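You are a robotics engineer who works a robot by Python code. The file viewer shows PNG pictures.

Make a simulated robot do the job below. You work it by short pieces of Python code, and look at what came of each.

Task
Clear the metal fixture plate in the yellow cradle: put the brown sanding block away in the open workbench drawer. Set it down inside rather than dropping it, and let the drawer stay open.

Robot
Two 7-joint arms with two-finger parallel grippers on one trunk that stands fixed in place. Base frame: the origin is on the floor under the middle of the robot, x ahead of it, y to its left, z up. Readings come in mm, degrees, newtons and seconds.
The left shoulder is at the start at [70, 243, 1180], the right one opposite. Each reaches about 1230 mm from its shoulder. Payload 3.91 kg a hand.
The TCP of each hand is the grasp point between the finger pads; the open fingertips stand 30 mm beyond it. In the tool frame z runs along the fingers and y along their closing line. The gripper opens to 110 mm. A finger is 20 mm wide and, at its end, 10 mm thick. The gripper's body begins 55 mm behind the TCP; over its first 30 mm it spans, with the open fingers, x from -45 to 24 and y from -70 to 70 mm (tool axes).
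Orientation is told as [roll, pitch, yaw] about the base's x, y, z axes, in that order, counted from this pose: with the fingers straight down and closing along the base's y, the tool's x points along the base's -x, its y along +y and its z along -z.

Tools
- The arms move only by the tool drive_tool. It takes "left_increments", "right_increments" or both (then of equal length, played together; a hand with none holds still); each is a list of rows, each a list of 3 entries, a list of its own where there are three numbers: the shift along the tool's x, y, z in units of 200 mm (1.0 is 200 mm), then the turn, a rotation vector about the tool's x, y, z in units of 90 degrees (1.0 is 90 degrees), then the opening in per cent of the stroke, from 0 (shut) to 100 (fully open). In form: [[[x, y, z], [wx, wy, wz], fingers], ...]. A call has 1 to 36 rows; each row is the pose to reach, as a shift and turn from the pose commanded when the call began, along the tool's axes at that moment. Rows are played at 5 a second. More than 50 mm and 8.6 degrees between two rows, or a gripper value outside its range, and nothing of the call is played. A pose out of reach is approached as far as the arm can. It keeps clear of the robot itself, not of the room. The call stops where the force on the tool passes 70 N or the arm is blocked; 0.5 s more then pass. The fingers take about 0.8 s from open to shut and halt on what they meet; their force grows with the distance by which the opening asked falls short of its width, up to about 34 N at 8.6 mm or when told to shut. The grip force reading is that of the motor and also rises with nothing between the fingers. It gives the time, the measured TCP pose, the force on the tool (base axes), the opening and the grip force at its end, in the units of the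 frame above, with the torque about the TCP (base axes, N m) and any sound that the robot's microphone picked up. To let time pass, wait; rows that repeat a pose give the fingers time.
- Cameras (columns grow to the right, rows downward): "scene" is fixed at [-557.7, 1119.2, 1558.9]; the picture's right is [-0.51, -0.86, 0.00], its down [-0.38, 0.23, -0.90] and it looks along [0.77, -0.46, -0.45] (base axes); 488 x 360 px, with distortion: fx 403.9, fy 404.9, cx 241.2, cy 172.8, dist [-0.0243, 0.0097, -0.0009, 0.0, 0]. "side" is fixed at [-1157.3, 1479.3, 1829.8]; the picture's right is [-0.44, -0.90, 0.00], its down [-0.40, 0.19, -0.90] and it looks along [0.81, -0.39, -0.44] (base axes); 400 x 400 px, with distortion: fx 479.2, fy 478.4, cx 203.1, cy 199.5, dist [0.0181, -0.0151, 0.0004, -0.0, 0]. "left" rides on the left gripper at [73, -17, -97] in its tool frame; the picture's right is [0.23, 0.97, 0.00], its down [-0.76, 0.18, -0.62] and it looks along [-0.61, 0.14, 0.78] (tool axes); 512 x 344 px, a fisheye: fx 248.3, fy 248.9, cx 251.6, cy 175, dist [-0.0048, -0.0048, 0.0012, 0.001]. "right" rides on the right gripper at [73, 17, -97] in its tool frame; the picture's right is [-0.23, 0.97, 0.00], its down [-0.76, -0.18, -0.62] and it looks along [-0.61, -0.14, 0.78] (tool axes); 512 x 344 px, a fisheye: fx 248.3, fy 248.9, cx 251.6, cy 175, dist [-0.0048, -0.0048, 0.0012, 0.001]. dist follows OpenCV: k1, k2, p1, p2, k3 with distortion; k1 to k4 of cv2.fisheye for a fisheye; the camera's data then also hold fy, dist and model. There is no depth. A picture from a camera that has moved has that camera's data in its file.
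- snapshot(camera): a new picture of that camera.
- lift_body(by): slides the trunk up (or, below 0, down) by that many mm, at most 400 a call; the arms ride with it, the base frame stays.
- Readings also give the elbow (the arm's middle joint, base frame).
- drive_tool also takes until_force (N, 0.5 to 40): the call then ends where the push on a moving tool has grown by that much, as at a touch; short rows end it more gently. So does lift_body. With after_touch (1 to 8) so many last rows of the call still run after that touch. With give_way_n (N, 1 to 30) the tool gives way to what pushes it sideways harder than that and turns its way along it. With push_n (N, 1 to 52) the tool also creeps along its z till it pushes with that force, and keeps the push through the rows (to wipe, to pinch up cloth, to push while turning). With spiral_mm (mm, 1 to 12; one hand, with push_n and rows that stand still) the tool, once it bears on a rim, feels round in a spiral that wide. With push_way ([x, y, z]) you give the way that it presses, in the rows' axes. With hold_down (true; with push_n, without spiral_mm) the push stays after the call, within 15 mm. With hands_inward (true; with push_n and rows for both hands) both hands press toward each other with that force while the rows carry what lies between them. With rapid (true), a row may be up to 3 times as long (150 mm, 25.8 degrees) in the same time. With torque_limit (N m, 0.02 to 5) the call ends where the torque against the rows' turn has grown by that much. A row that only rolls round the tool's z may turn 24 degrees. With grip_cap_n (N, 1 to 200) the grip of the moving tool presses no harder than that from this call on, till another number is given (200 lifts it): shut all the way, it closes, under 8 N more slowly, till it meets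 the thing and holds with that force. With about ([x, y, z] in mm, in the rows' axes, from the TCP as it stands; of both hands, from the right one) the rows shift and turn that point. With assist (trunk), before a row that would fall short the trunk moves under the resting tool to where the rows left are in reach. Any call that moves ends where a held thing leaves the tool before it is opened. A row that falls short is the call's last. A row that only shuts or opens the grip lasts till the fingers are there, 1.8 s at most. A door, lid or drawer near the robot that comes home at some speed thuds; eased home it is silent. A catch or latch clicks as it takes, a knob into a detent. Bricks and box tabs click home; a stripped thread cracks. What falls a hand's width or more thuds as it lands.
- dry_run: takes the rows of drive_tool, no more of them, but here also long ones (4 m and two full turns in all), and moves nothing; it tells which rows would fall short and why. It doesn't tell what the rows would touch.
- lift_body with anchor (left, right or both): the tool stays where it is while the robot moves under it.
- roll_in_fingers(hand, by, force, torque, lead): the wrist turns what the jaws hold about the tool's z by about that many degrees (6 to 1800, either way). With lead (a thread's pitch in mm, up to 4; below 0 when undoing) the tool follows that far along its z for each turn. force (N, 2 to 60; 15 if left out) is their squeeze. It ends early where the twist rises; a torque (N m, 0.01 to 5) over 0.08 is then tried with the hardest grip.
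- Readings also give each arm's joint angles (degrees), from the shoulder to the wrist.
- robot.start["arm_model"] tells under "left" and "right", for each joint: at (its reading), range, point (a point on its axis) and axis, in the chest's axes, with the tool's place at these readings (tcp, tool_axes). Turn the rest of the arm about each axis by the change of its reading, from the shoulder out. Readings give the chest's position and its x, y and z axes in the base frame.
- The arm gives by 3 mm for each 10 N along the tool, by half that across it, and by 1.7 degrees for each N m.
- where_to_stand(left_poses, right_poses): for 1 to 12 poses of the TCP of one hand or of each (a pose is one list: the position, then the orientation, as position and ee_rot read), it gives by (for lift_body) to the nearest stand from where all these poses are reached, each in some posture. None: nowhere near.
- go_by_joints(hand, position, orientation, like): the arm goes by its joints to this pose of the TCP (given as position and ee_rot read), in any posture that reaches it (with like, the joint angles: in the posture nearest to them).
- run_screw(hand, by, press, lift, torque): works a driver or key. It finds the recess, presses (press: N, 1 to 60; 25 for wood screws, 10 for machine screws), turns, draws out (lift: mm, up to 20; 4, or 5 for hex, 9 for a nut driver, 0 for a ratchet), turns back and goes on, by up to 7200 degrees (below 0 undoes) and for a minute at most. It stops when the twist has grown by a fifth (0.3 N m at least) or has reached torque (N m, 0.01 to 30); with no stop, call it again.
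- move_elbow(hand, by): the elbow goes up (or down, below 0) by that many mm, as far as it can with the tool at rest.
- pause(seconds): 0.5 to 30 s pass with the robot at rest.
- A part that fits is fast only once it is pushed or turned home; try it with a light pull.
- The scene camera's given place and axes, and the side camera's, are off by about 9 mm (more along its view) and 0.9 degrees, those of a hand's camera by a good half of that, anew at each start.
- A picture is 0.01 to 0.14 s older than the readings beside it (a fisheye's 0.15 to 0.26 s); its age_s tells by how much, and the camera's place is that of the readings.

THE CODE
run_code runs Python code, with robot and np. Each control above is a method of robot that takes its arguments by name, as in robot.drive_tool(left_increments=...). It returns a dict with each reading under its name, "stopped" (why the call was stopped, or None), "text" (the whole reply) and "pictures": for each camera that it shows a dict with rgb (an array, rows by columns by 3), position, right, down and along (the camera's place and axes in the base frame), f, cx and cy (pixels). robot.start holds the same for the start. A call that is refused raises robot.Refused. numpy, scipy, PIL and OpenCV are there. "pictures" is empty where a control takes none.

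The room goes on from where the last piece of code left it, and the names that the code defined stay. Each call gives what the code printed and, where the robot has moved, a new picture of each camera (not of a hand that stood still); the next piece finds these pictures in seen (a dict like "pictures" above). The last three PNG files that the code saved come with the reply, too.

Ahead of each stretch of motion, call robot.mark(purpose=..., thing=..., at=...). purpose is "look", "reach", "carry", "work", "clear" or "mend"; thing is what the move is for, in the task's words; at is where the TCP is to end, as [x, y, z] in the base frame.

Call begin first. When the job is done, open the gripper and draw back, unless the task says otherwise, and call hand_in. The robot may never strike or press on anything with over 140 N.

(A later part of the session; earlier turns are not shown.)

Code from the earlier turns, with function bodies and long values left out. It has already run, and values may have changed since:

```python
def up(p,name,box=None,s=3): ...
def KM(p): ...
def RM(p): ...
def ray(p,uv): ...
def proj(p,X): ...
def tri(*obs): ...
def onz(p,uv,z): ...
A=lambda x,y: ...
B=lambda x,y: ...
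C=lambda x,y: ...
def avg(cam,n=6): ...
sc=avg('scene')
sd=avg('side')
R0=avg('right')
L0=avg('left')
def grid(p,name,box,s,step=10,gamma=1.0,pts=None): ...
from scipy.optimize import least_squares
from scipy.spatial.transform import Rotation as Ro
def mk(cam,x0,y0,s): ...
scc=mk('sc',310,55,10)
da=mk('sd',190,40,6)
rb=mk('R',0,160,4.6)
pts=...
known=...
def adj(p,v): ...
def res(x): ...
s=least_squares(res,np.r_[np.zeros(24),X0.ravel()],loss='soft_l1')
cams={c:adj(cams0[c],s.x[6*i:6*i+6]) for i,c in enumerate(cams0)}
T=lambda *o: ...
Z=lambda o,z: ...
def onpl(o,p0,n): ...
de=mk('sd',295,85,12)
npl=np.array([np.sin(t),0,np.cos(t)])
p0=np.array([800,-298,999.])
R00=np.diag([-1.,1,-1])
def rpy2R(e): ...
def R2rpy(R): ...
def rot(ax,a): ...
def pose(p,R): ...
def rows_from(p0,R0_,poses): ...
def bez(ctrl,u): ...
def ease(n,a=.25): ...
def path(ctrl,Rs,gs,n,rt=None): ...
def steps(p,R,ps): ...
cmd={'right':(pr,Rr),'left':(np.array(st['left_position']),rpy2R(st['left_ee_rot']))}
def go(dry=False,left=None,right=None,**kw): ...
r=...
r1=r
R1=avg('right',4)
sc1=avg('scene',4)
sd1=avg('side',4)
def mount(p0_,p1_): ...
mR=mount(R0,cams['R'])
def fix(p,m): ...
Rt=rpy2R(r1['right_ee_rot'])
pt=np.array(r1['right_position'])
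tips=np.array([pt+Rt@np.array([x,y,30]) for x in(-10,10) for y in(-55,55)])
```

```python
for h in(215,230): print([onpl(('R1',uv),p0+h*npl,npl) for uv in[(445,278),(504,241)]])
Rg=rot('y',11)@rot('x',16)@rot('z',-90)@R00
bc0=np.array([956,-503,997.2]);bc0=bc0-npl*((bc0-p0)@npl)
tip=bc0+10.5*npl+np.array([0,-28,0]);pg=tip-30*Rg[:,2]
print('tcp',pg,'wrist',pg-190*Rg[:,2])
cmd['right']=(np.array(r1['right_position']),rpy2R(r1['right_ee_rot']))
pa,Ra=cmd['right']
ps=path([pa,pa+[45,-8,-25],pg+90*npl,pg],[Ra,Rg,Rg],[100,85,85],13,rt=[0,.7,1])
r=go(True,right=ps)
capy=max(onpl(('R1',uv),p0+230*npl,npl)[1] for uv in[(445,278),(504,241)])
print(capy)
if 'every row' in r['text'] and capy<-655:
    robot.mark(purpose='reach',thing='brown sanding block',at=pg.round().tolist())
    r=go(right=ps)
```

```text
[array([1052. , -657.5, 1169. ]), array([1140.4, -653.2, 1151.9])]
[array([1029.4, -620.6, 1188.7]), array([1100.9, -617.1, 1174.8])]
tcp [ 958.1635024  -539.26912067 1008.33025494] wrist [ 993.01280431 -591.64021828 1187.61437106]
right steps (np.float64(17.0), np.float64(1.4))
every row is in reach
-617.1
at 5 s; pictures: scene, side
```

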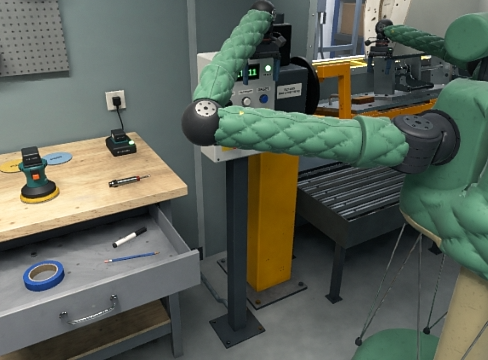

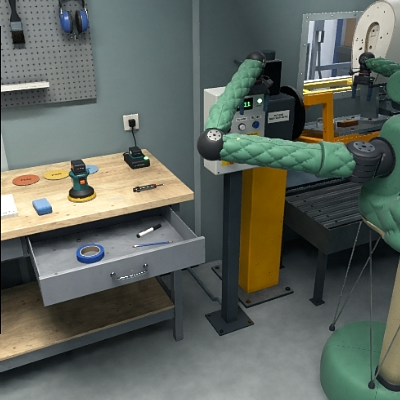

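```python
XX=[]
for y in(-620,-650,-690,-720):
    X=np.array([onpl(('R1',uv),(0,y,0),(0,1,0)) for uv in[(445,278),(504,241),(493.5,239),(495.5,276),(485,284.5)]])
    XX.append(X[:2])
    print(y,X.round().tolist(),((X-p0)@npl).round(),proj(cams['sc'],X).round(1).tolist())
XX=np.vstack(XX)
grid(sc1,'a.png',(350,40,410,85),18,10,0.7,pts=proj(cams['sc'],XX))
grid(sd1,'b.png',(335,65,395,110),18,10,0.7,pts=proj(cams['sd'],XX))
grid(sc,'c.png',(350,40,410,85),18,10,0.7,pts=proj(cams['sc'],XX))
```

```text
-620 [[1029.0, -620.0, 1189.0], [1104.0, -620.0, 1173.0], [1094.0, -620.0, 1167.0], [1075.0, -620.0, 1201.0], [1061.0, -620.0, 1205.0]] [230. 229. 221. 251. 252.] [[374.4, 56.8], [363.9, 57.7], [365.2, 59.0], [368.5, 53.2], [370.5, 52.9]]
-650 [[1047.0, -650.0, 1173.0], [1137.0, -650.0, 1154.0], [1124.0, -650.0, 1147.0], [1102.0, -650.0, 1188.0], [1086.0, -650.0, 1192.0]] [218. 216. 207. 243. 244.] [[375.4, 58.9], [363.1, 59.8], [364.5, 61.3], [368.5, 54.6], [370.8, 54.3]]
-690 [[1072.0, -690.0, 1152.0], [1181.0, -690.0, 1128.0], [1166.0, -690.0, 1120.0], [1138.0, -690.0, 1170.0], [1118.0, -690.0, 1175.0]] [202. 200. 189. 232. 233.] [[376.7, 61.5], [362.1, 62.4], [363.8, 64.3], [368.4, 56.3], [371.1, 56.0]]
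-720 [[1090.0, -720.0, 1136.0], [1214.0, -720.0, 1109.0], [1197.0, -720.0, 1100.0], [1165.0, -720.0, 1156.0], [1143.0, -720.0, 1162.0]] [190. 187. 175. 224. 225.] [[377.6, 63.4], [361.3, 64.3], [363.2, 66.4], [368.4, 57.6], [371.4, 57.2]]
at 5 s; pictures: a.png, b.png, c.png
```

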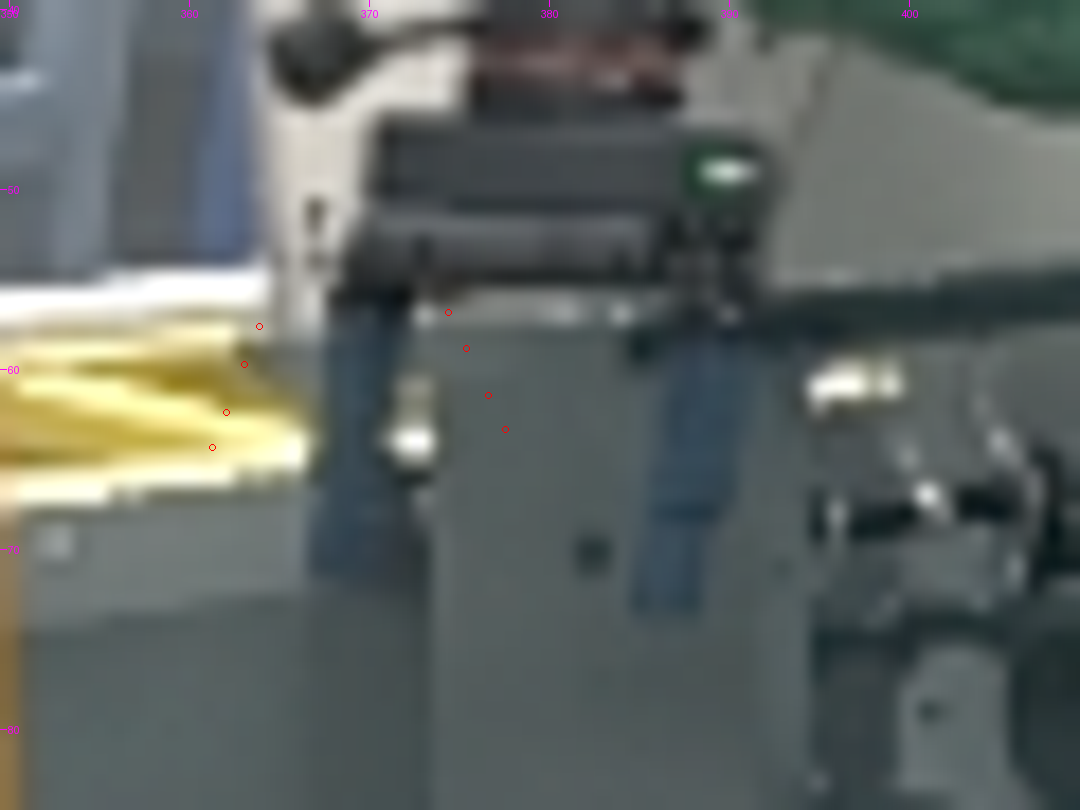

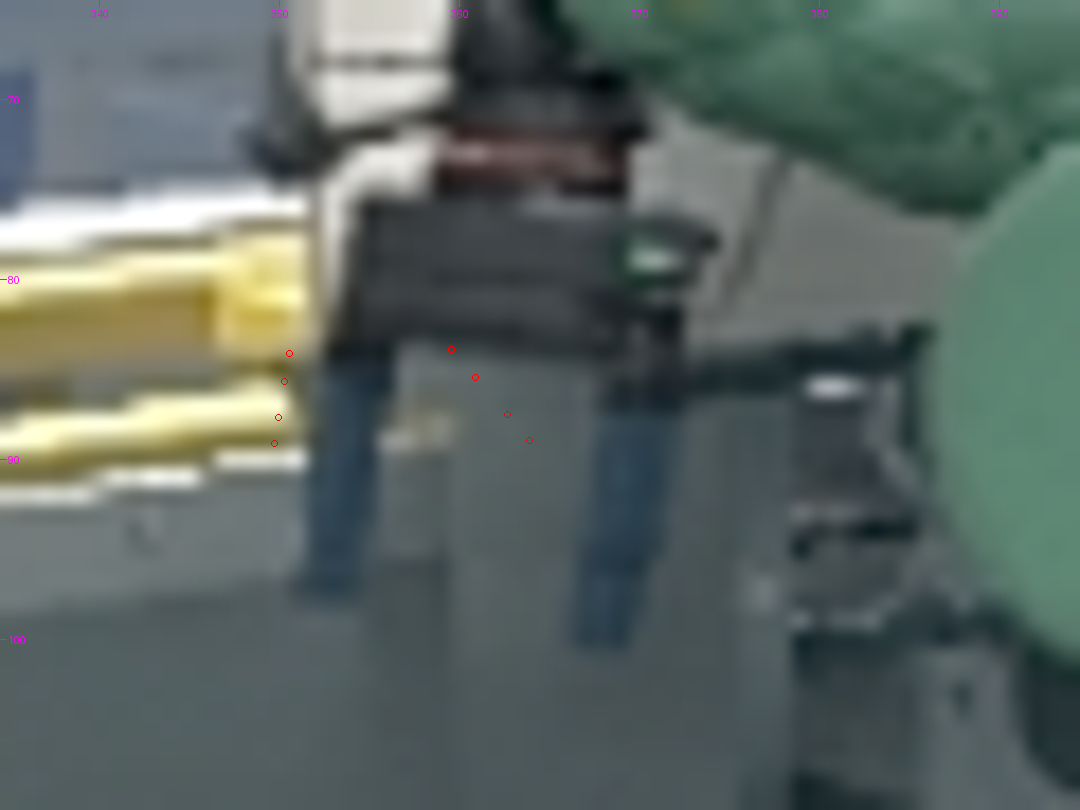

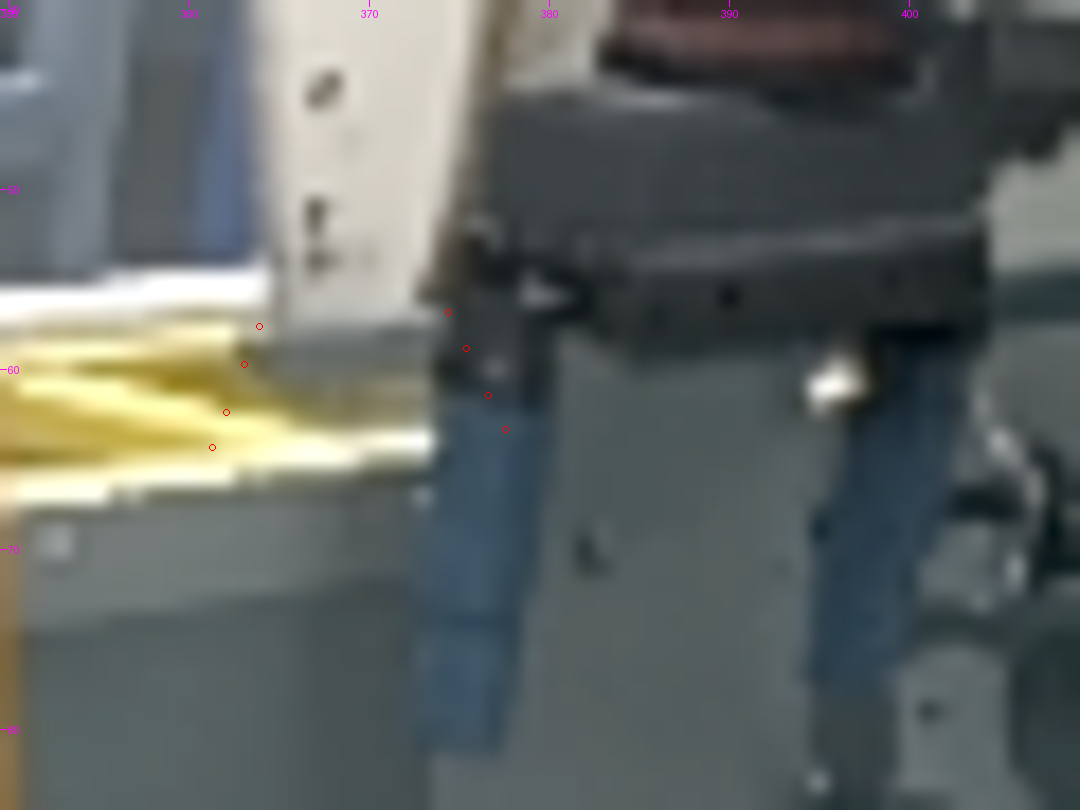

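```python
print('handle foot',onpl(scc(203,497),p0+3*npl,npl),'bar end',onpl(scc(135,110),(0,-226,0),(0,1,0)))
Rg=rot('y',11)@rot('x',-24)@rot('z',-90)@R00
tip=bc0+11.5*npl+np.array([0,22,0]);pg=tip-30*Rg[:,2]
print('tcp',pg,'wrist',pg-190*Rg[:,2],'cam',pg+Rg@[85,17,-109])
ps=path([pa,pa+[40,15,-25],pg+90*npl,pg],[Ra,Rg,Rg],[100,85,85],13,rt=[0,.85,1])
r=go(True,right=ps)
if 'every row' in r['text']:
    robot.mark(purpose='reach',thing='brown sanding block',at=pg.round().tolist())
    r=go(right=ps)
```

```text
handle foot [1066.5 -368.6  950.2] bar end [ 986.8 -226.  1184.1]
tcp [ 958.08117077 -468.79790071 1007.90669543] wrist [ 991.20058206 -391.51793852 1178.29129579] cam [ 987.17215033 -346.81224271 1068.4724791 ]
right steps (np.float64(17.8), np.float64(3.5))
every row is in reach
right steps (np.float64(17.8), np.float64(3.5))
clock: 9.0
left_position: [608.8, 377.7, 1277.4]
left_ee_rot: [-0.1, 0.1, 0.1]
left_ft_force: [-0.2, 0.6, -0.6]
left_moment: [-0.02, 0.03, -0.03]
left_width: 109.8
left_gripper_force: 0.0
left_joint angles: [102.3, 66.0, -69.7, 115.8, 109.4, -115.3, 55.1]
left_elbow: [313.8, 722.2, 1245.4]
right_position: [959.7, -470.4, 1009.3]
right_ee_rot: [-11.8, -23.6, -85.2]
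right_ft_force: [0.0, -0.5, 0.2]
right_moment: [0.01, -0.02, 0.0]
right_width: 95.0
right_gripper_force: 0.0
right_joint angles: [96.9, 39.4, -102.3, 63.7, -100.3, 103.6, -70.3]
right_elbow: [511.0, -557.9, 1223.5]
right joints allow a turn about the tool's z of: [240.0, -100.0]
trunk travel left (down, up): [-625.0, 315.0]
chest position: [11.0, 2.1, 1178.9]
chest axes: [[1.0, -0.0001, -0.0099], [0.0, 1.0, -0.0008], [0.0099, 0.0008, 1.0]]
at 9 s; pictures: scene, right, side
```

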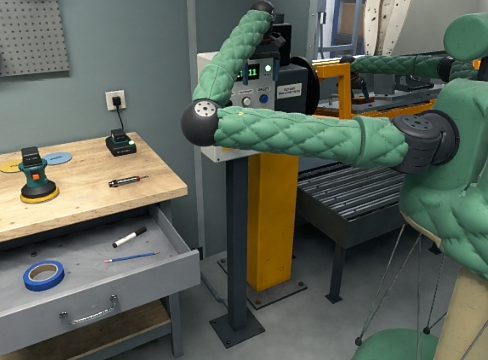

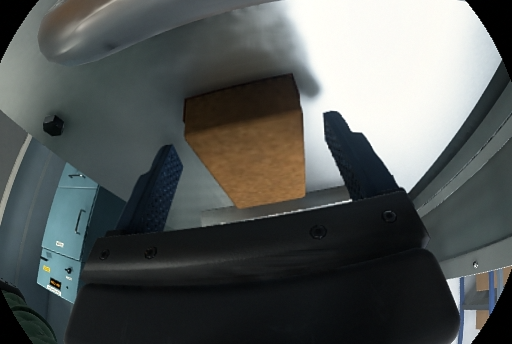

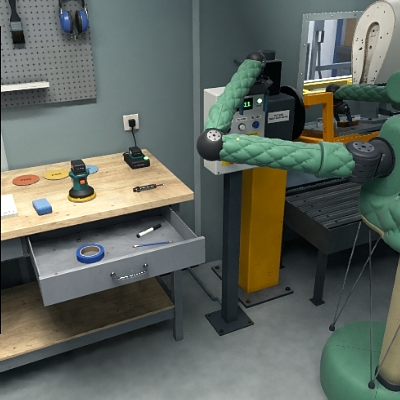

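```python
r2=r
R2=avg('right',4);cams['R2']=fix(R2,mR);cams['R2raw']=R2
grid(R2,'a.png',(130,55,390,235),5,20,0.55)
```

```text
at 9 s; pictures: a.png
```

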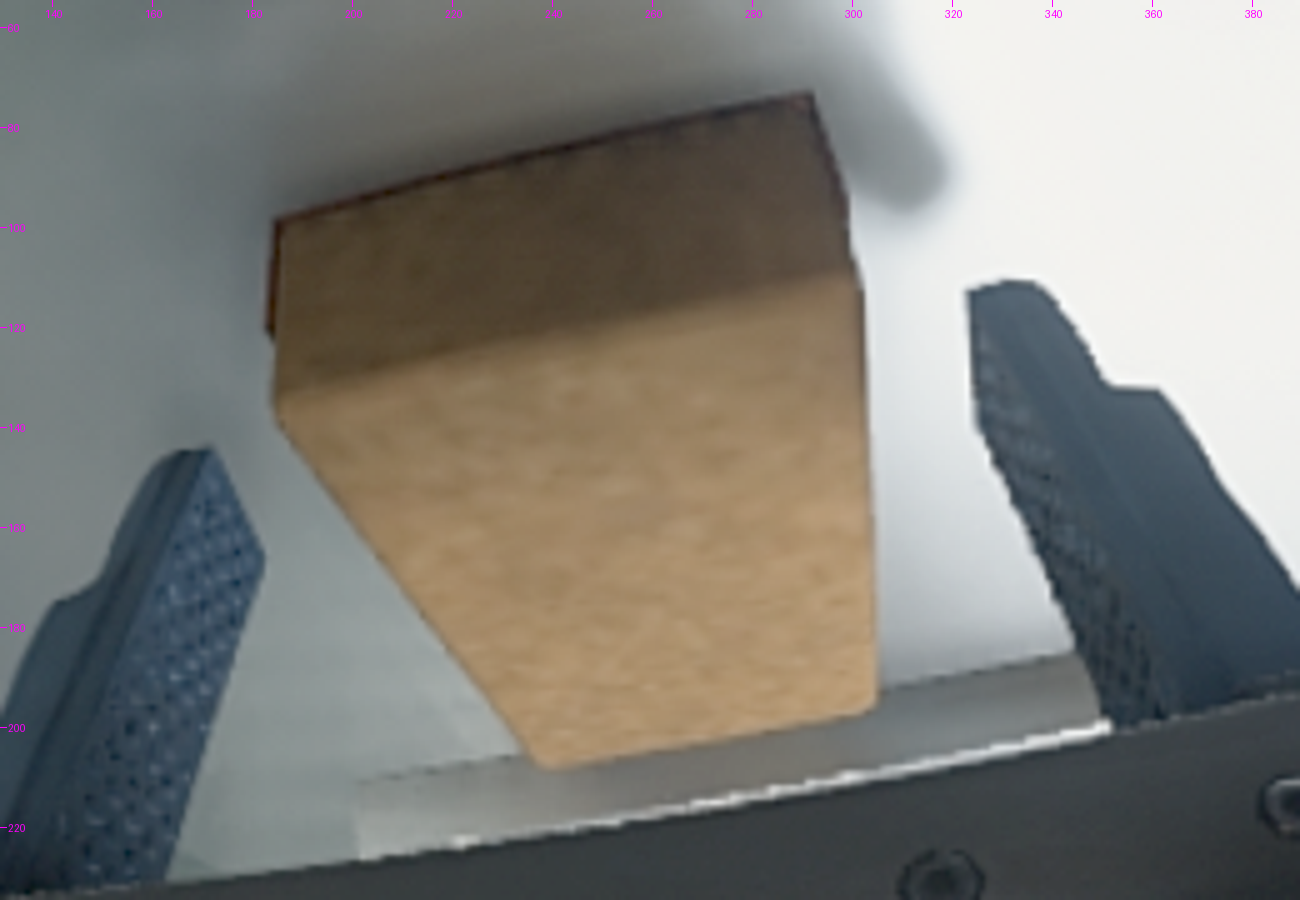

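```python
ea=mk('R1',160,0,5);eb=mk('R1',255,0,9);fa=mk('R2',130,55,5)
def mnt(v): return v[:3],Ro.from_rotvec(np.radians(v[3:])).as_matrix()
pts2=dict(pts)
pts2['screw']=pts['screw']+[ea(145,128)]
pts2['subtop']=[ea(487,850),scc(820,422),de(950,434),fa(357,858)]
pts2['subbot']=[ea(478,820),scc(820,458),de(950,466),fa(355,785)]
pts2['sscrew']=[ea(718,890),scc(763,403),de(900,412)]
sg=mk('sc',310,5,8)
Rt1=rpy2R(r1['right_ee_rot']);pt1=np.array(r1['right_position']);Rt2=rpy2R(r2['right_ee_rot']);pt2=np.array(r2['right_position'])
known2=known+[(pt1-190*Rt1[:,2],[sg(596,181)]),(pt1+Rt1@[0,60,30],[sg(476,541)]),(pt1+Rt1@[0,-60,30],[sg(615,553)])]
# block corners: (x sign, y sign, top)
bo=[((-1,1,0),[eb(163,208),fa(275,218),scc(492,492),de(578,508)]),((1,1,0),[fa(812,91),de(505,500)]),((-1,-1,0),[eb(325,990),scc(642,466),de(757,478)]),
((-1,1,1),[eb(208,183),fa(265,402)]),((1,1,1),[eb(688,123),fa(862,272)]),((1,-1,1),[eb(795,952),fa(880,712)]),((-1,-1,1),[eb(378,1038),fa(540,776)])]
fo=[((1,-1),r2,fa(212,447)),((-1,-1),r2,fa(266,560)),((1,1),r2,fa(966,291)),((-1,1),r2,fa(976,425)),
    ((1,-1),r1,ea(13,733)),((-1,-1),r1,ea(68,845)),((1,1),r1,ea(874,555)),((-1,1),r1,ea(882,690))]
n2=list(pts2)
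X0=np.array([T(*pts2[n])[0] for n in n2])
def getc(x):
    m=mnt(x[12:18]);return {'sc':adj(sc,x[:6]),'sd':adj(sd,x[6:12]),'R':fix(R0,m),'R1':fix(R1,m),'R2':fix(R2,m),'L':fix(L0,mnt(x[18:24]))}
def res2(x):
    cs=getc(x);b=x[24:33];fw=x[33:35];X=x[35:].reshape(-1,3);r=[]
    for i in range(4):
        s_=(7,.6) if i<2 else (3.5,.35)
        r+=list(x[6*i:6*i+3]/s_[0])+list(x[6*i+3:6*i+6]/s_[1])
    for n,Xi in zip(n2,X):
        for c,uv in pts2[n]: r+=list((proj(cs[c],Xi)[0]-uv)/.6)
        if n in('p1','p2','p3','p4'): r.append((Xi[2]-7)/4)
    for Xi,o in known2:
        for c,uv in o: r+=list((proj(cs[c],Xi)[0]-uv)/.8)
    Rb=Ro.from_rotvec(np.radians(b[3:6])).as_matrix()
    for sgn,o in bo:
        Xi=b[:3]+Rb@(np.array(sgn)*b[6:9]*[.5,.5,1])
        for c,uv in o: r+=list((proj(cs[c],Xi)[0]-uv)/1.)
    for sgn,rr,(c,uv) in fo:
        Xi=np.array(rr['right_position'])+rpy2R(rr['right_ee_rot'])@[sgn[0]*fw[0],sgn[1]*rr['right_width']/2,fw[1]]
        r+=list((proj(cs[c],Xi)[0]-uv)/1.)
    r.append((fw[1]-30)/1)
    return np.array(r)
s2=least_squares(res2,np.r_[s.x[:12],np.zeros(12),bc0,0,11,0,58,108,26,9,30,X0.ravel()],loss='soft_l1')
print(s2.cost,s2.x[:24].reshape(4,6).round(2),s2.x[24:35].round(1))
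cams.update(getc(s2.x));mR=mnt(s2.x[12:18]);mL=mnt(s2.x[18:24])
b=s2.x[24:33];Rb=Ro.from_rotvec(np.radians(b[3:6])).as_matrix()
print('tip in block frame',Rb.T@(pt2+30*Rt2[:,2]-b[:3]),'axes',(Rb.T@Rt2).round(3))
```

```text
34.31878634948457 [[-0.41 -1.31  8.38 -0.72 -0.36  1.01]
 [ 7.12 -8.05 -0.25 -0.01 -0.07 -0.09]
 [ 1.98 -0.83 -6.    0.15 -0.31  0.  ]
 [ 3.21  1.37  3.9  -0.07  0.12  0.22]] [ 9.537e+02 -5.005e+02  9.705e+02 -8.000e-01  1.150e+01 -1.000e-01
  5.930e+01  1.084e+02  2.670e+01  9.500e+00  2.980e+01]
tip in block frame [-1.57905954 17.74818164 12.0510177 ] axes [[ 0.001  1.     0.013]
 [ 0.918  0.004 -0.396]
 [-0.396  0.012 -0.918]]
at 9 s; pictures: none, as the robot has not moved
```

```python
pc,Rc=cmd['right']
dlt=Rb@np.array([1.3,4,-4.])
robot.mark(purpose='reach',thing='brown sanding block',at=(pt2+dlt).round().tolist())
r=go(right=[(pc+.6*dlt,Rc,76),(pc+dlt,Rc,66),(pc+dlt,Rc,0),(pc+dlt,Rc,0)])
r3=r
```

```text
right steps (np.float64(3.5), np.float64(0.0))
clock: 10.3
left_position: [608.8, 377.7, 1277.5]
left_ee_rot: [-0.1, 0.1, 0.1]
left_ft_force: [-0.5, -0.9, -0.1]
left_mean force: [0.12, -0.33, -0.01]
left_moment: [-0.02, 0.02, 0.01]
left_width: 109.8
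left_gripper_force: 0.1
left_joint angles: [102.3, 66.0, -69.7, 115.8, 109.4, -115.3, 55.1]
left_elbow: [313.8, 722.2, 1245.4]
right_position: [960.0, -465.6, 1004.9]
right_ee_rot: [-11.7, -23.8, -85.2]
right_ft_force: [1.1, 0.0, 1.2]
right_mean force: [0.58, -0.16, 0.86]
right_moment: [0.01, -0.05, 0.01]
right_width: 61.1
right_gripper_force: 33.9
right_joint angles: [96.7, 39.2, -102.3, 64.0, -100.3, 103.5, -69.8]
right_elbow: [511.6, -554.0, 1221.9]
right joints allow a turn about the tool's z of: [240.0, -100.0]
trunk travel left (down, up): [-625.0, 315.0]
chest position: [10.9, 2.1, 1178.9]
chest axes: [[1.0, 0.0, -0.0098], [0.0, 1.0, -0.0008], [0.0098, 0.0008, 1.0]]
at 10 s; pictures: scene, right, side
```

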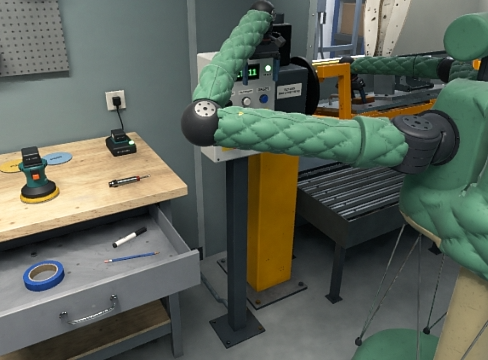

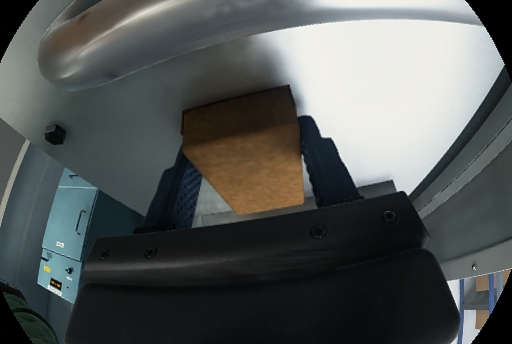

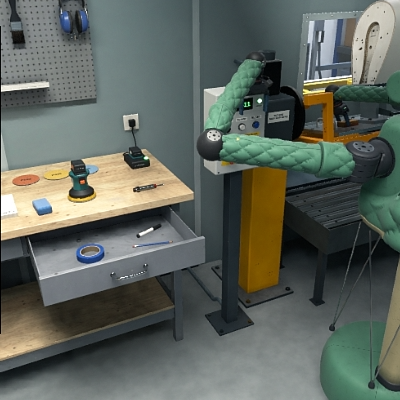

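```python
Rt3=rpy2R(r3['right_ee_rot']);pt3=np.array(r3['right_position'])
R3=avg('right',3)
bt=Rt3.T@(b[:3]-pt3);print('block in tool',bt,'tip in block',Rb.T@(pt3+30*Rt3[:,2]-b[:3]));bt[1]=0
RbR=rot('x',-23.6)@rot('z',-90)@R00     # right tool in block frame
RbL=rot('x',30)@rot('z',90)@R00          # left tool in block frame
Hb=np.array([610,-10,1090.]);HR=rot('z',-155)
RHr=HR@RbR;pHr=Hb-RHr@bt
RHl=HR@RbL;pHl=Hb+HR@np.array([0,-23,9.5])-30*RHl[:,2]
pPre=pHl-80*RHl[:,2]
print(pHr,pHl,pPre)
cmd['right']=(pt3,Rt3);cmd['left']=(np.array(r3['left_position']),rpy2R(r3['left_ee_rot']))
n=32
psr=path([pt3,pt3+npl*130+[-20,-15,0],(800,-540,1120),(520,-520,1130),(560,-250,1130),pHr],[Rt3,Rt3,rot('z',-15)@RbR,RHr],[0,0],n,rt=[0,.04,.25,1])
pl,Rl=cmd['left']
psl=[(pl,Rl,100)]*10+path([pl,pl+[-110,0,-10],(490,250,1230),pPre],[Rl,Rl,RHl],[100,82],n-10,rt=[0,.12,1])
# clearance of the hands to the known boxes
def hull(p,R,side,block=None):
    P_=[(0,0,-190,50),(85,17*side,-109,25),(0,0,-140,45)]+[(x,y,z,3) for x in(-55,28) for y in(-72,72) for z in(-55,-115)]+[(0,y,30,12) for y in(-55,55)]
    P_=np.array(P_,float);return p+P_[:,:3]@R.T,P_[:,3]
boxes={'ctl':((668,268,940),(830,535,1350)),'btn':((618,290,980),(670,510,1060)),'btn2':((652,300,1150),(670,500,1190)),'post':((800,-280,920),(1010,-222,1225)),'cap':((965,-1500,1140),(1130,-617,1800)),'gear':((830,-100,0),(1150,200,1450))}
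def clear(ps,side):
    o={}
    for k,(lo,hi) in boxes.items():
        d=[]
        for p,R,g in ps:
            Q,rad=hull(p,R,side);d.append((np.linalg.norm(np.maximum(0,np.maximum(np.array(lo)-Q,Q-np.array(hi))),axis=1)-rad).min())
        o[k]=(round(min(d)),int(np.argmin(d)))
    return o
print(clear(psr,1));print(clear(psl,-1))
print(np.array([p for p,_,_ in psr]).round()[::2])
r=go(True,left=psl,right=psr)
r=go(True,left=psl[1::2]+[(pHl,RHl,80)],right=psr[1::2]+[psr[-1]])
```

```text
block in tool [-17.49288657   0.16735398  46.23103545] tip in block [-0.37379428 22.51374557  7.90361551]
[ 624.59654995  -41.30240238 1125.36113763] [ 593.94050605   24.43969591 1125.48076211] [ 577.03577558   60.69200739 1194.76279442]
{'ctl': (250, 31), 'btn': (288, 31), 'btn2': (282, 31), 'post': (39, 0), 'cap': (85, 6), 'gear': (107, 31)}
{'ctl': (1, 0), 'btn': (138, 22), 'btn2': (60, 0), 'post': (325, 31), 'cap': (751, 31), 'gear': (176, 31)}
[[ 960. -466. 1008.]
 [ 958. -470. 1030.]
 [ 938. -480. 1066.]
 [ 891. -490. 1093.]
 [ 834. -494. 1108.]
 [ 774. -488. 1117.]
 [ 717. -470. 1122.]
 [ 666. -438. 1125.]
 [ 627. -393. 1127.]
 [ 601. -339. 1128.]
 [ 590. -280. 1128.]
 [ 589. -220. 1128.]
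 [ 595. -161. 1127.]
 [ 606. -107. 1127.]
 [ 617.  -66. 1126.]
 [ 624.  -44. 1125.]]
left steps (np.float64(21.6), np.float64(4.5))
right steps (np.float64(30.1), np.float64(7.1))
every row is in reach
left steps (np.float64(80.0), np.float64(9.0))
right steps (np.float64(60.1), np.float64(14.3))
every row is in reach
at 10 s; pictures: scene, side
```

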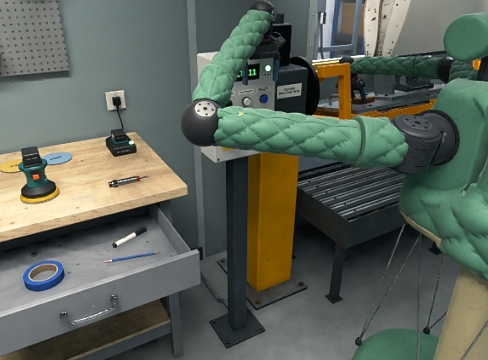

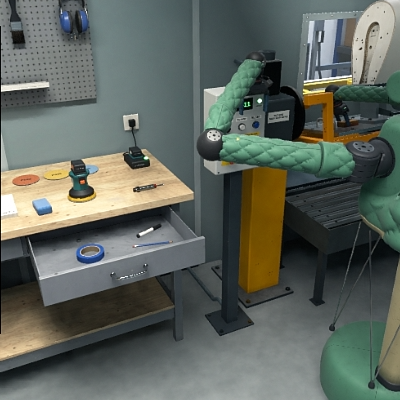

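```python
robot.mark(purpose='carry',thing='brown sanding block',at=pHr.round().tolist())
r=go(left=psl,right=psr);r4=r
```

```text
left steps (np.float64(21.6), np.float64(4.5))
right steps (np.float64(30.1), np.float64(7.1))
clock: 18.1
left_position: [575.8, 60.2, 1193.7]
left_ee_rot: [0.1, -29.7, -65.1]
left_ft_force: [0.2, 0.1, 0.2]
left_moment: [-0.01, -0.02, -0.01]
left_width: 89.2
left_gripper_force: 0.1
left_joint angles: [97.2, 48.4, -73.1, 131.0, 97.7, -75.5, 20.6]
left_elbow: [448.1, 621.0, 1236.8]
right_position: [623.2, -41.6, 1126.5]
right_ee_rot: [0.2, -23.9, 115.1]
right_ft_force: [-0.3, 0.2, 0.3]
right_moment: [-0.04, -0.01, 0.01]
right_width: 61.1
right_gripper_force: 33.9
right_joint angles: [126.8, 38.0, -119.3, 117.5, -46.3, 58.3, 125.1]
right_elbow: [437.8, -548.3, 1430.4]
left joints allow a turn about the tool's z of: [190.0, -150.0]
right joints allow a turn about the tool's z of: [70.0, -310.0]
trunk travel left (down, up): [-625.0, 315.0]
chest position: [10.8, 0.8, 1178.7]
chest axes: [[1.0, 0.0, -0.0089], [0.0, 1.0, -0.0005], [0.0089, 0.0005, 1.0]]
at 18 s; pictures: scene, right, left, side
```

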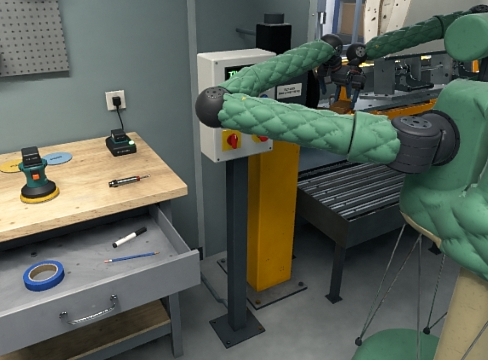

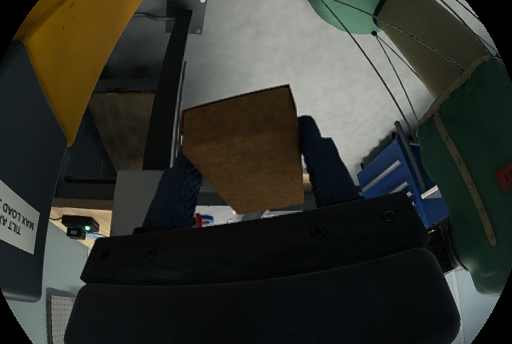

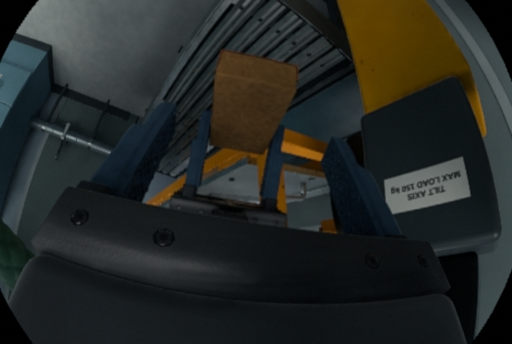

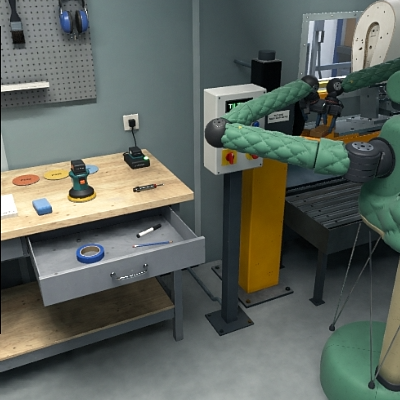

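```python
L4=avg('left',4);sc4=avg('scene',4);sd4=avg('side',3)
Rt4=rpy2R(r4['right_ee_rot']);pt4=np.array(r4['right_position'])
Rl4=rpy2R(r4['left_ee_rot']);pl4=np.array(r4['left_position'])
Bp=pt4+Rt4@bt;BR=Rt4@RbR.T
def corners(Bp,BR): return np.array([Bp+BR@[x*29.7,y*54.2,z*26.7] for x in(-1,1) for y in(-1,1) for z in(0,1)])
tipsL=np.array([pl4+Rl4@[x*9.5,y*r4['left_width']/2,30] for x in(-1,1) for y in(-1,1)])
c=fix(L4,mL)
grid(L4,'a.png',(130,30,390,230),5,20,0.55,pts=proj(c,np.vstack([corners(Bp,BR),tipsL])))
grid(sc4,'b.png',(190,20,440,170),5,20,0.7)
```

```text
at 18 s; pictures: a.png, b.png
```

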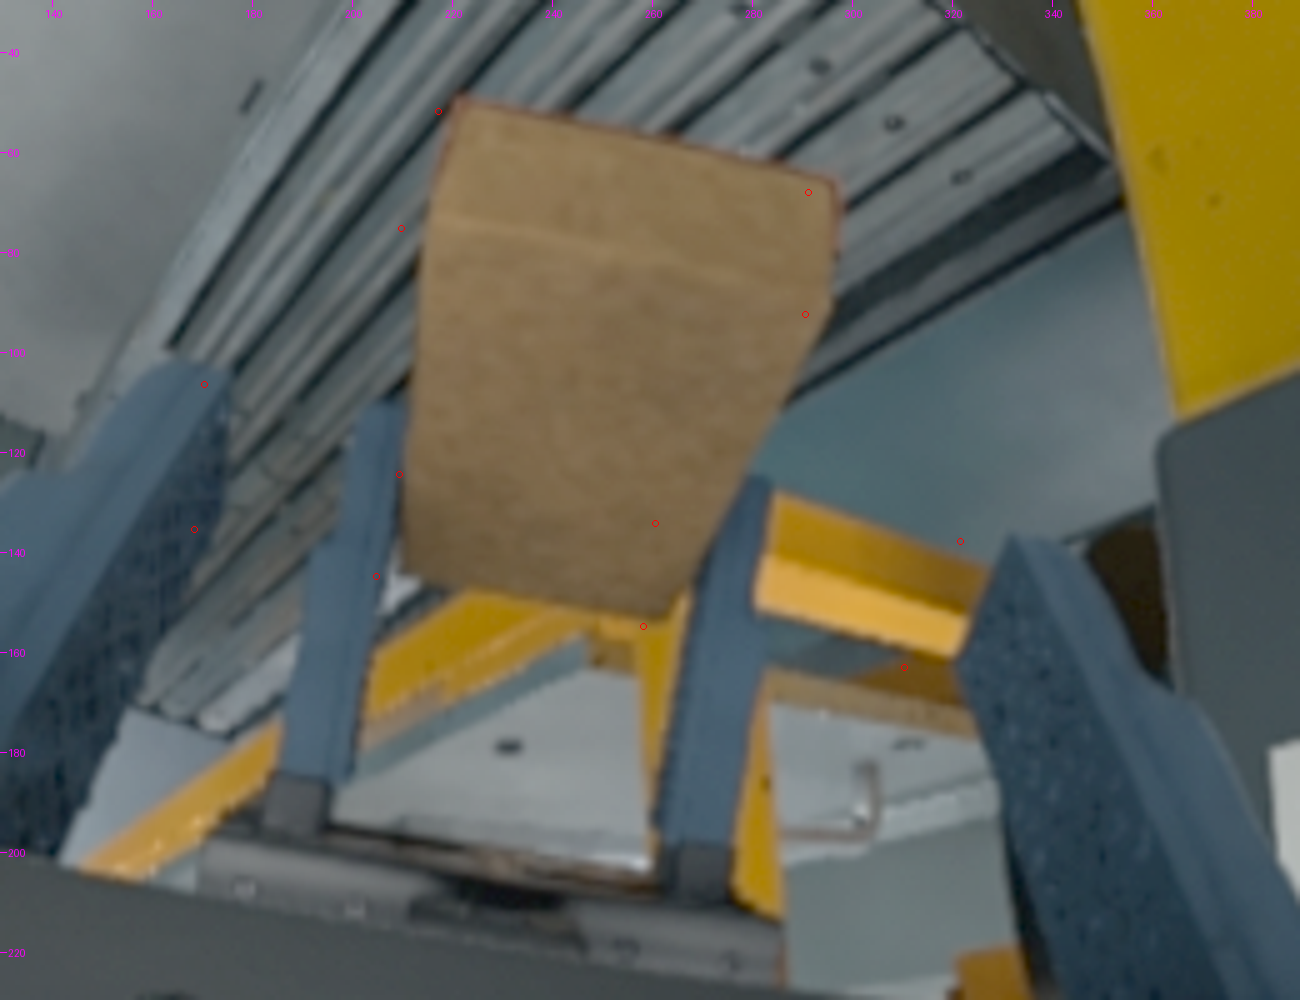

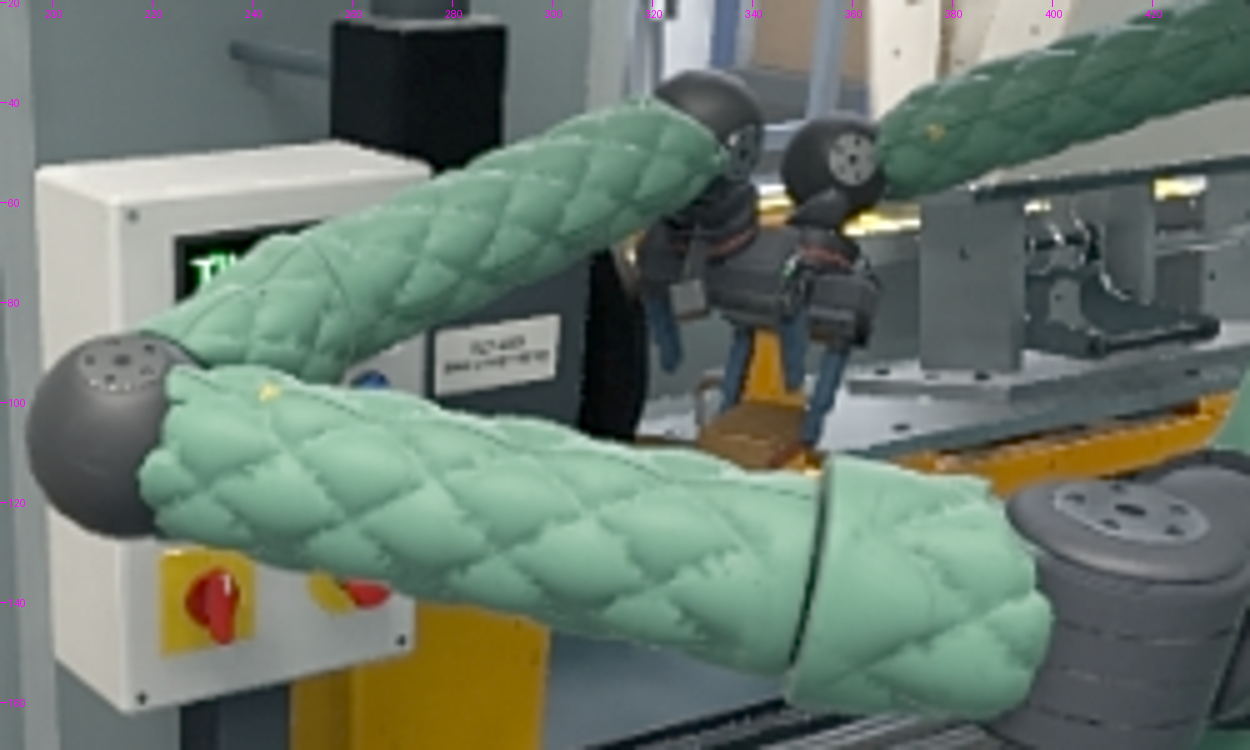

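```python
ga=mk('L4',130,30,5)
Xw=dict(zip(n2,s2.x[35:].reshape(-1,3)))
cn=corners(Bp,BR);pc_=proj(c,cn);pt_=proj(c,tipsL)
ob=[ga(457,95),ga(838,176),ga(425,213),ga(838,297),ga(402,570),ga(668,621)]
of=[ga(232,372),ga(226,500),ga(1010,538),ga(955,660)]
ib=[int(np.argmin(np.linalg.norm(pc_+[5,-2]-o[1],axis=1))) for o in ob];it=[int(np.argmin(np.linalg.norm(pt_-o[1],axis=1))) for o in of]
def res3(x):
    m=mnt(x[:6]);c0=fix(L0,m);c4=fix(L4,m);r=list(x[:3]/3.5)+list(x[3:6]/.35)+list(x[6:9]/2)
    for n_ in n2:
        for cc,uv in pts2[n_]:
            if cc=='L' and n_ not in('blue','white','boxscrew'): r+=list((proj(c0,Xw[n_])[0]-uv)/1.)
    for i,o in zip(ib,ob): r+=list(proj(c4,cn[i]+BR@x[6:9])[0]-o[1])
    for i,o in zip(it,of): r+=list(proj(c4,tipsL[i])[0]-o[1])
    return np.array(r)
s3=least_squares(res3,np.zeros(9),loss='soft_l1');print(s3.cost,s3.x.round(2));mL=mnt(s3.x[:6])
Bp2=Bp+BR@s3.x[6:9]*.5
RHl=BR@RbL;pHl=Bp2+BR@np.array([0,-23,9.5])-30*RHl[:,2]
cmd['left']=(pl4,Rl4);cmd['right']=(pt4,Rt4)
ps=path([pl4,pHl],[Rl4,RHl],[82,74],7)
if np.abs(s3.x[6:9]).max()<4:
    robot.mark(purpose='reach',thing='brown sanding block',at=pHl.round().tolist())
    r=go(left=ps);r5=r
```

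```text
13.48187429867518 [-2.36  2.28  6.91 -0.2  -0.1   0.08  0.7  -0.75 -0.29]
left steps (np.float64(13.5), np.float64(0.1))
clock: 19.9
left_position: [591.1, 21.4, 1129.4]
left_ee_rot: [0.0, -29.7, -65.0]
left_ft_force: [0.2, -0.2, 0.6]
left_moment: [0.01, -0.01, 0.05]
left_width: 82.1
left_gripper_force: 0.1
left_joint angles: [93.2, 44.6, -77.6, 130.6, 89.7, -72.0, 22.9]
left_elbow: [479.1, 600.2, 1208.4]
right_position: [623.1, -41.8, 1126.5]
right_ee_rot: [0.2, -24.0, 115.1]
right_ft_force: [-0.2, 0.5, -1.0]
right_moment: [0.02, 0.02, 0.0]
right_width: 61.1
right_gripper_force: 33.9
right_joint angles: [126.9, 38.0, -119.3, 117.6, -46.3, 58.3, 125.1]
right_elbow: [437.8, -548.3, 1430.4]
left joints allow a turn about the tool's z of: [190.0, -150.0]
trunk travel left (down, up): [-625.0, 315.0]
chest position: [11.2, 0.5, 1178.7]
chest axes: [[1.0, 0.0, -0.0092], [0.0, 1.0, -0.0002], [0.0092, 0.0002, 1.0]]
at 20 s; pictures: scene, left, side
```

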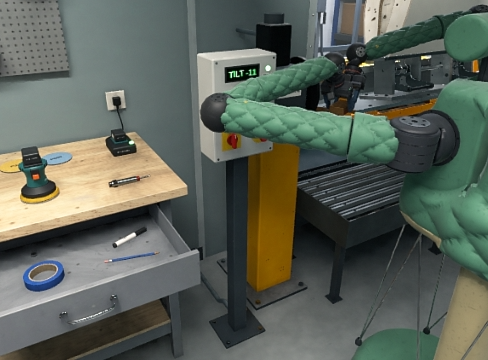

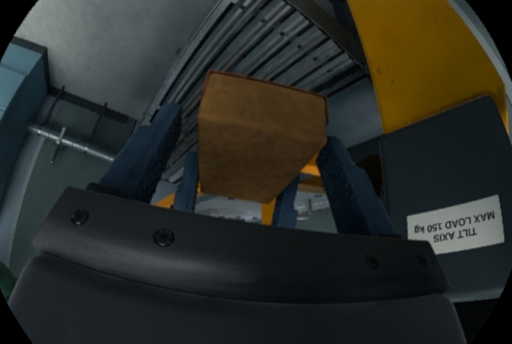

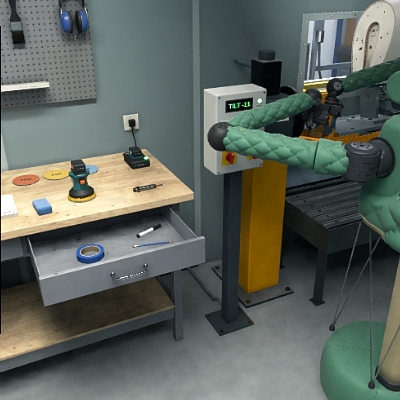

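```python
Rl5=rpy2R(r5['left_ee_rot']);pl5=np.array(r5['left_position'])
tb=BR.T@(pl5+30*Rl5[:,2]-Bp2);print('tip in block',tb,(BR.T@Rl5).round(3))
pc,Rc=cmd['left'];dl=BR@np.array([-tb[0],0,9.3-tb[2]])
if np.linalg.norm(dl)<4:
    robot.mark(purpose='reach',thing='brown sanding block',at=(pl5+dl).round().tolist())
    r=go(left=[(pc+dl,Rc,64),(pc+dl,Rc,0),(pc+dl,Rc,0)]);r6=r
```

```text
tip in block [  1.86672798 -20.77263899  12.045706  ] [[-0.004 -1.    -0.001]
 [-0.866  0.003  0.5  ]
 [-0.5    0.003 -0.866]]
left steps (np.float64(3.3), np.float64(0.0))
clock: 21.3
left_position: [594.2, 24.0, 1126.3]
left_ee_rot: [-0.5, -30.0, -64.8]
left_ft_force: [-3.8, -1.7, 1.3]
left_mean force: [-2.83, -1.65, 0.34]
left_moment: [0.2, 0.13, 0.05]
left_width: 61.2
left_gripper_force: 34.1
left_joint angles: [92.7, 44.9, -77.6, 130.5, 89.5, -71.5, 22.6]
left_elbow: [477.8, 600.0, 1210.0]
right_position: [624.8, -41.5, 1126.9]
right_ee_rot: [0.2, -24.0, 114.8]
right_ft_force: [2.6, 3.2, -1.8]
right_mean force: [2.92, 1.95, -0.99]
right_moment: [-0.28, -0.11, -0.28]
right_width: 61.1
right_gripper_force: 34.1
right_joint angles: [127.0, 37.9, -119.4, 117.5, -46.4, 58.1, 125.5]
right_elbow: [437.7, -550.8, 1435.1]
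left joints allow a turn about the tool's z of: [190.0, -150.0]
trunk travel left (down, up): [-625.0, 315.0]
chest position: [11.1, 0.5, 1178.7]
chest axes: [[1.0, 0.0, -0.0092], [0.0, 1.0, -0.0003], [0.0092, 0.0003, 1.0]]
at 21 s; pictures: scene, left, side
```

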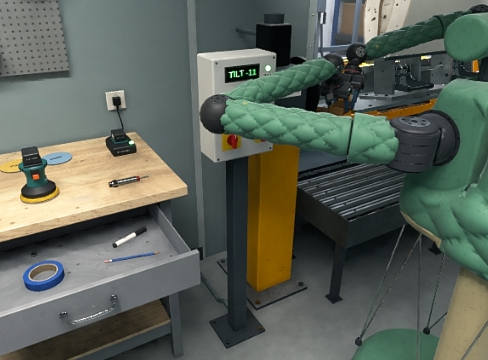

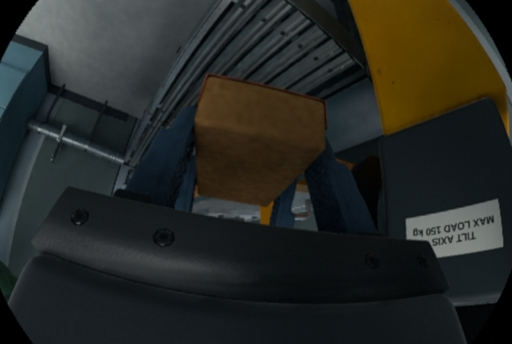

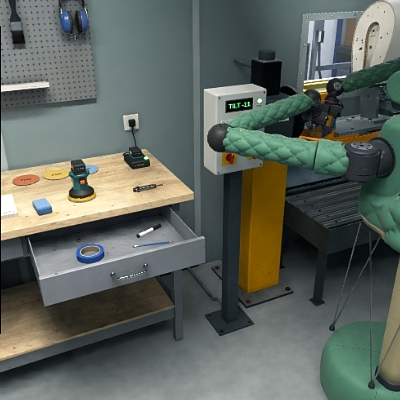

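```python
pc,Rc=cmd['right']
pe=np.array([605,-160,1215.])
ps=[(pc,Rc,75)]+path([pc,pc-70*Rc[:,2],pe],[Rc,Rc],[85,100,100],7)
robot.mark(purpose='clear',thing='brown sanding block',at=pe.tolist())
r=go(right=ps);r7=r
L7=avg('left',4)
Rl7=rpy2R(r7['left_ee_rot']);pl7=np.array(r7['left_position'])
Rl6=rpy2R(r6['left_ee_rot']);pl6=np.array(r6['left_position']);Rt6=rpy2R(r6['right_ee_rot']);pt6=np.array(r6['right_position'])
btL=Rl6.T@(pt6+Rt6@bt-pl6);RbL2=(Rt6@RbR.T).T@Rl6
print(btL,RbL2.round(3))
grid(L7,'a.png',(130,50,390,230),5,20,0.55,pts=proj(fix(L7,mL),corners(pl7+Rl7@btL,Rl7@RbL2.T)))
cmd['left']=(pl7,Rl7)
pv=np.array([478,945,915.])
Rs=[Rl7,rot('z',-140)@RbL,rot('z',-75)@RbL,rot('z',-8)@RbL]
psl=path([pl7,(470,150,1150),(460,500,1170),(455,830,1080),pv],Rs,[0,0],34,rt=[0,.3,.65,1])
print(clear(psl,-1))
print(np.array([np.r_[p,corners(p+R@btL,R@RbL2.T)[:,0].max()] for p,R,_ in psl]).round()[::2])
r=go(True,left=psl+[(np.array([487,1000,784.]),Rs[-1],0)])
```

```text
right steps (np.float64(27.3), np.float64(0.0))
clock: 24.5
left_position: [593.1, 22.8, 1124.5]
left_ee_rot: [-0.5, -30.0, -64.7]
left_ft_force: [0.1, -0.6, 0.4]
left_moment: [0.0, -0.01, 0.03]
left_width: 61.2
left_gripper_force: 33.7
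left_joint angles: [92.6, 44.9, -77.7, 130.4, 89.4, -71.5, 22.6]
left_elbow: [477.2, 600.5, 1210.5]
right_position: [606.1, -159.5, 1215.8]
right_ee_rot: [0.0, -24.1, 115.4]
right_ft_force: [0.0, 0.1, 0.4]
right_moment: [0.03, 0.02, 0.04]
right_width: 110.2
right_gripper_force: 0.1
right_joint angles: [134.0, 51.0, -118.2, 118.4, -42.8, 71.8, 119.8]
right_elbow: [344.7, -641.7, 1422.8]
right joints allow a turn about the tool's z of: [70.0, -310.0]
trunk travel left (down, up): [-625.0, 315.0]
chest position: [10.5, -0.6, 1180.5]
chest axes: [[1.0, -0.0001, -0.0086], [0.0001, 1.0, 0.0006], [0.0086, -0.0006, 1.0]]
[-15.22555458   0.30517573  48.64865645] [[ 0.003 -1.     0.003]
 [-0.862 -0.001  0.506]
 [-0.506 -0.004 -0.862]]
{'ctl': (92, 8), 'btn': (76, 9), 'btn2': (87, 9), 'post': (287, 0), 'cap': (715, 0), 'gear': (162, 0)}
[[ 591.   25. 1125.  657.]
 [ 574.   45. 1129.  642.]
 [ 550.   87. 1134.  620.]
 [ 526.  146. 1139.  600.]
 [ 507.  215. 1142.  585.]
 [ 493.  286. 1142.  574.]
 [ 483.  358. 1138.  573.]
 [ 475.  430. 1132.  571.]
 [ 470.  501. 1122.  566.]
 [ 467.  572. 1109.  559.]
 [ 465.  642. 1092.  561.]
 [ 464.  711. 1070.  559.]
 [ 465.  778. 1043.  553.]
 [ 467.  841. 1009.  544.]
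 [ 471.  893.  971.  534.]
 [ 475.  927.  938.  525.]
 [ 478.  943.  918.  521.]]
left steps (np.float64(142.4), np.float64(6.9))
every row is in reach
at 24 s; pictures: scene, right, side, a.png
```

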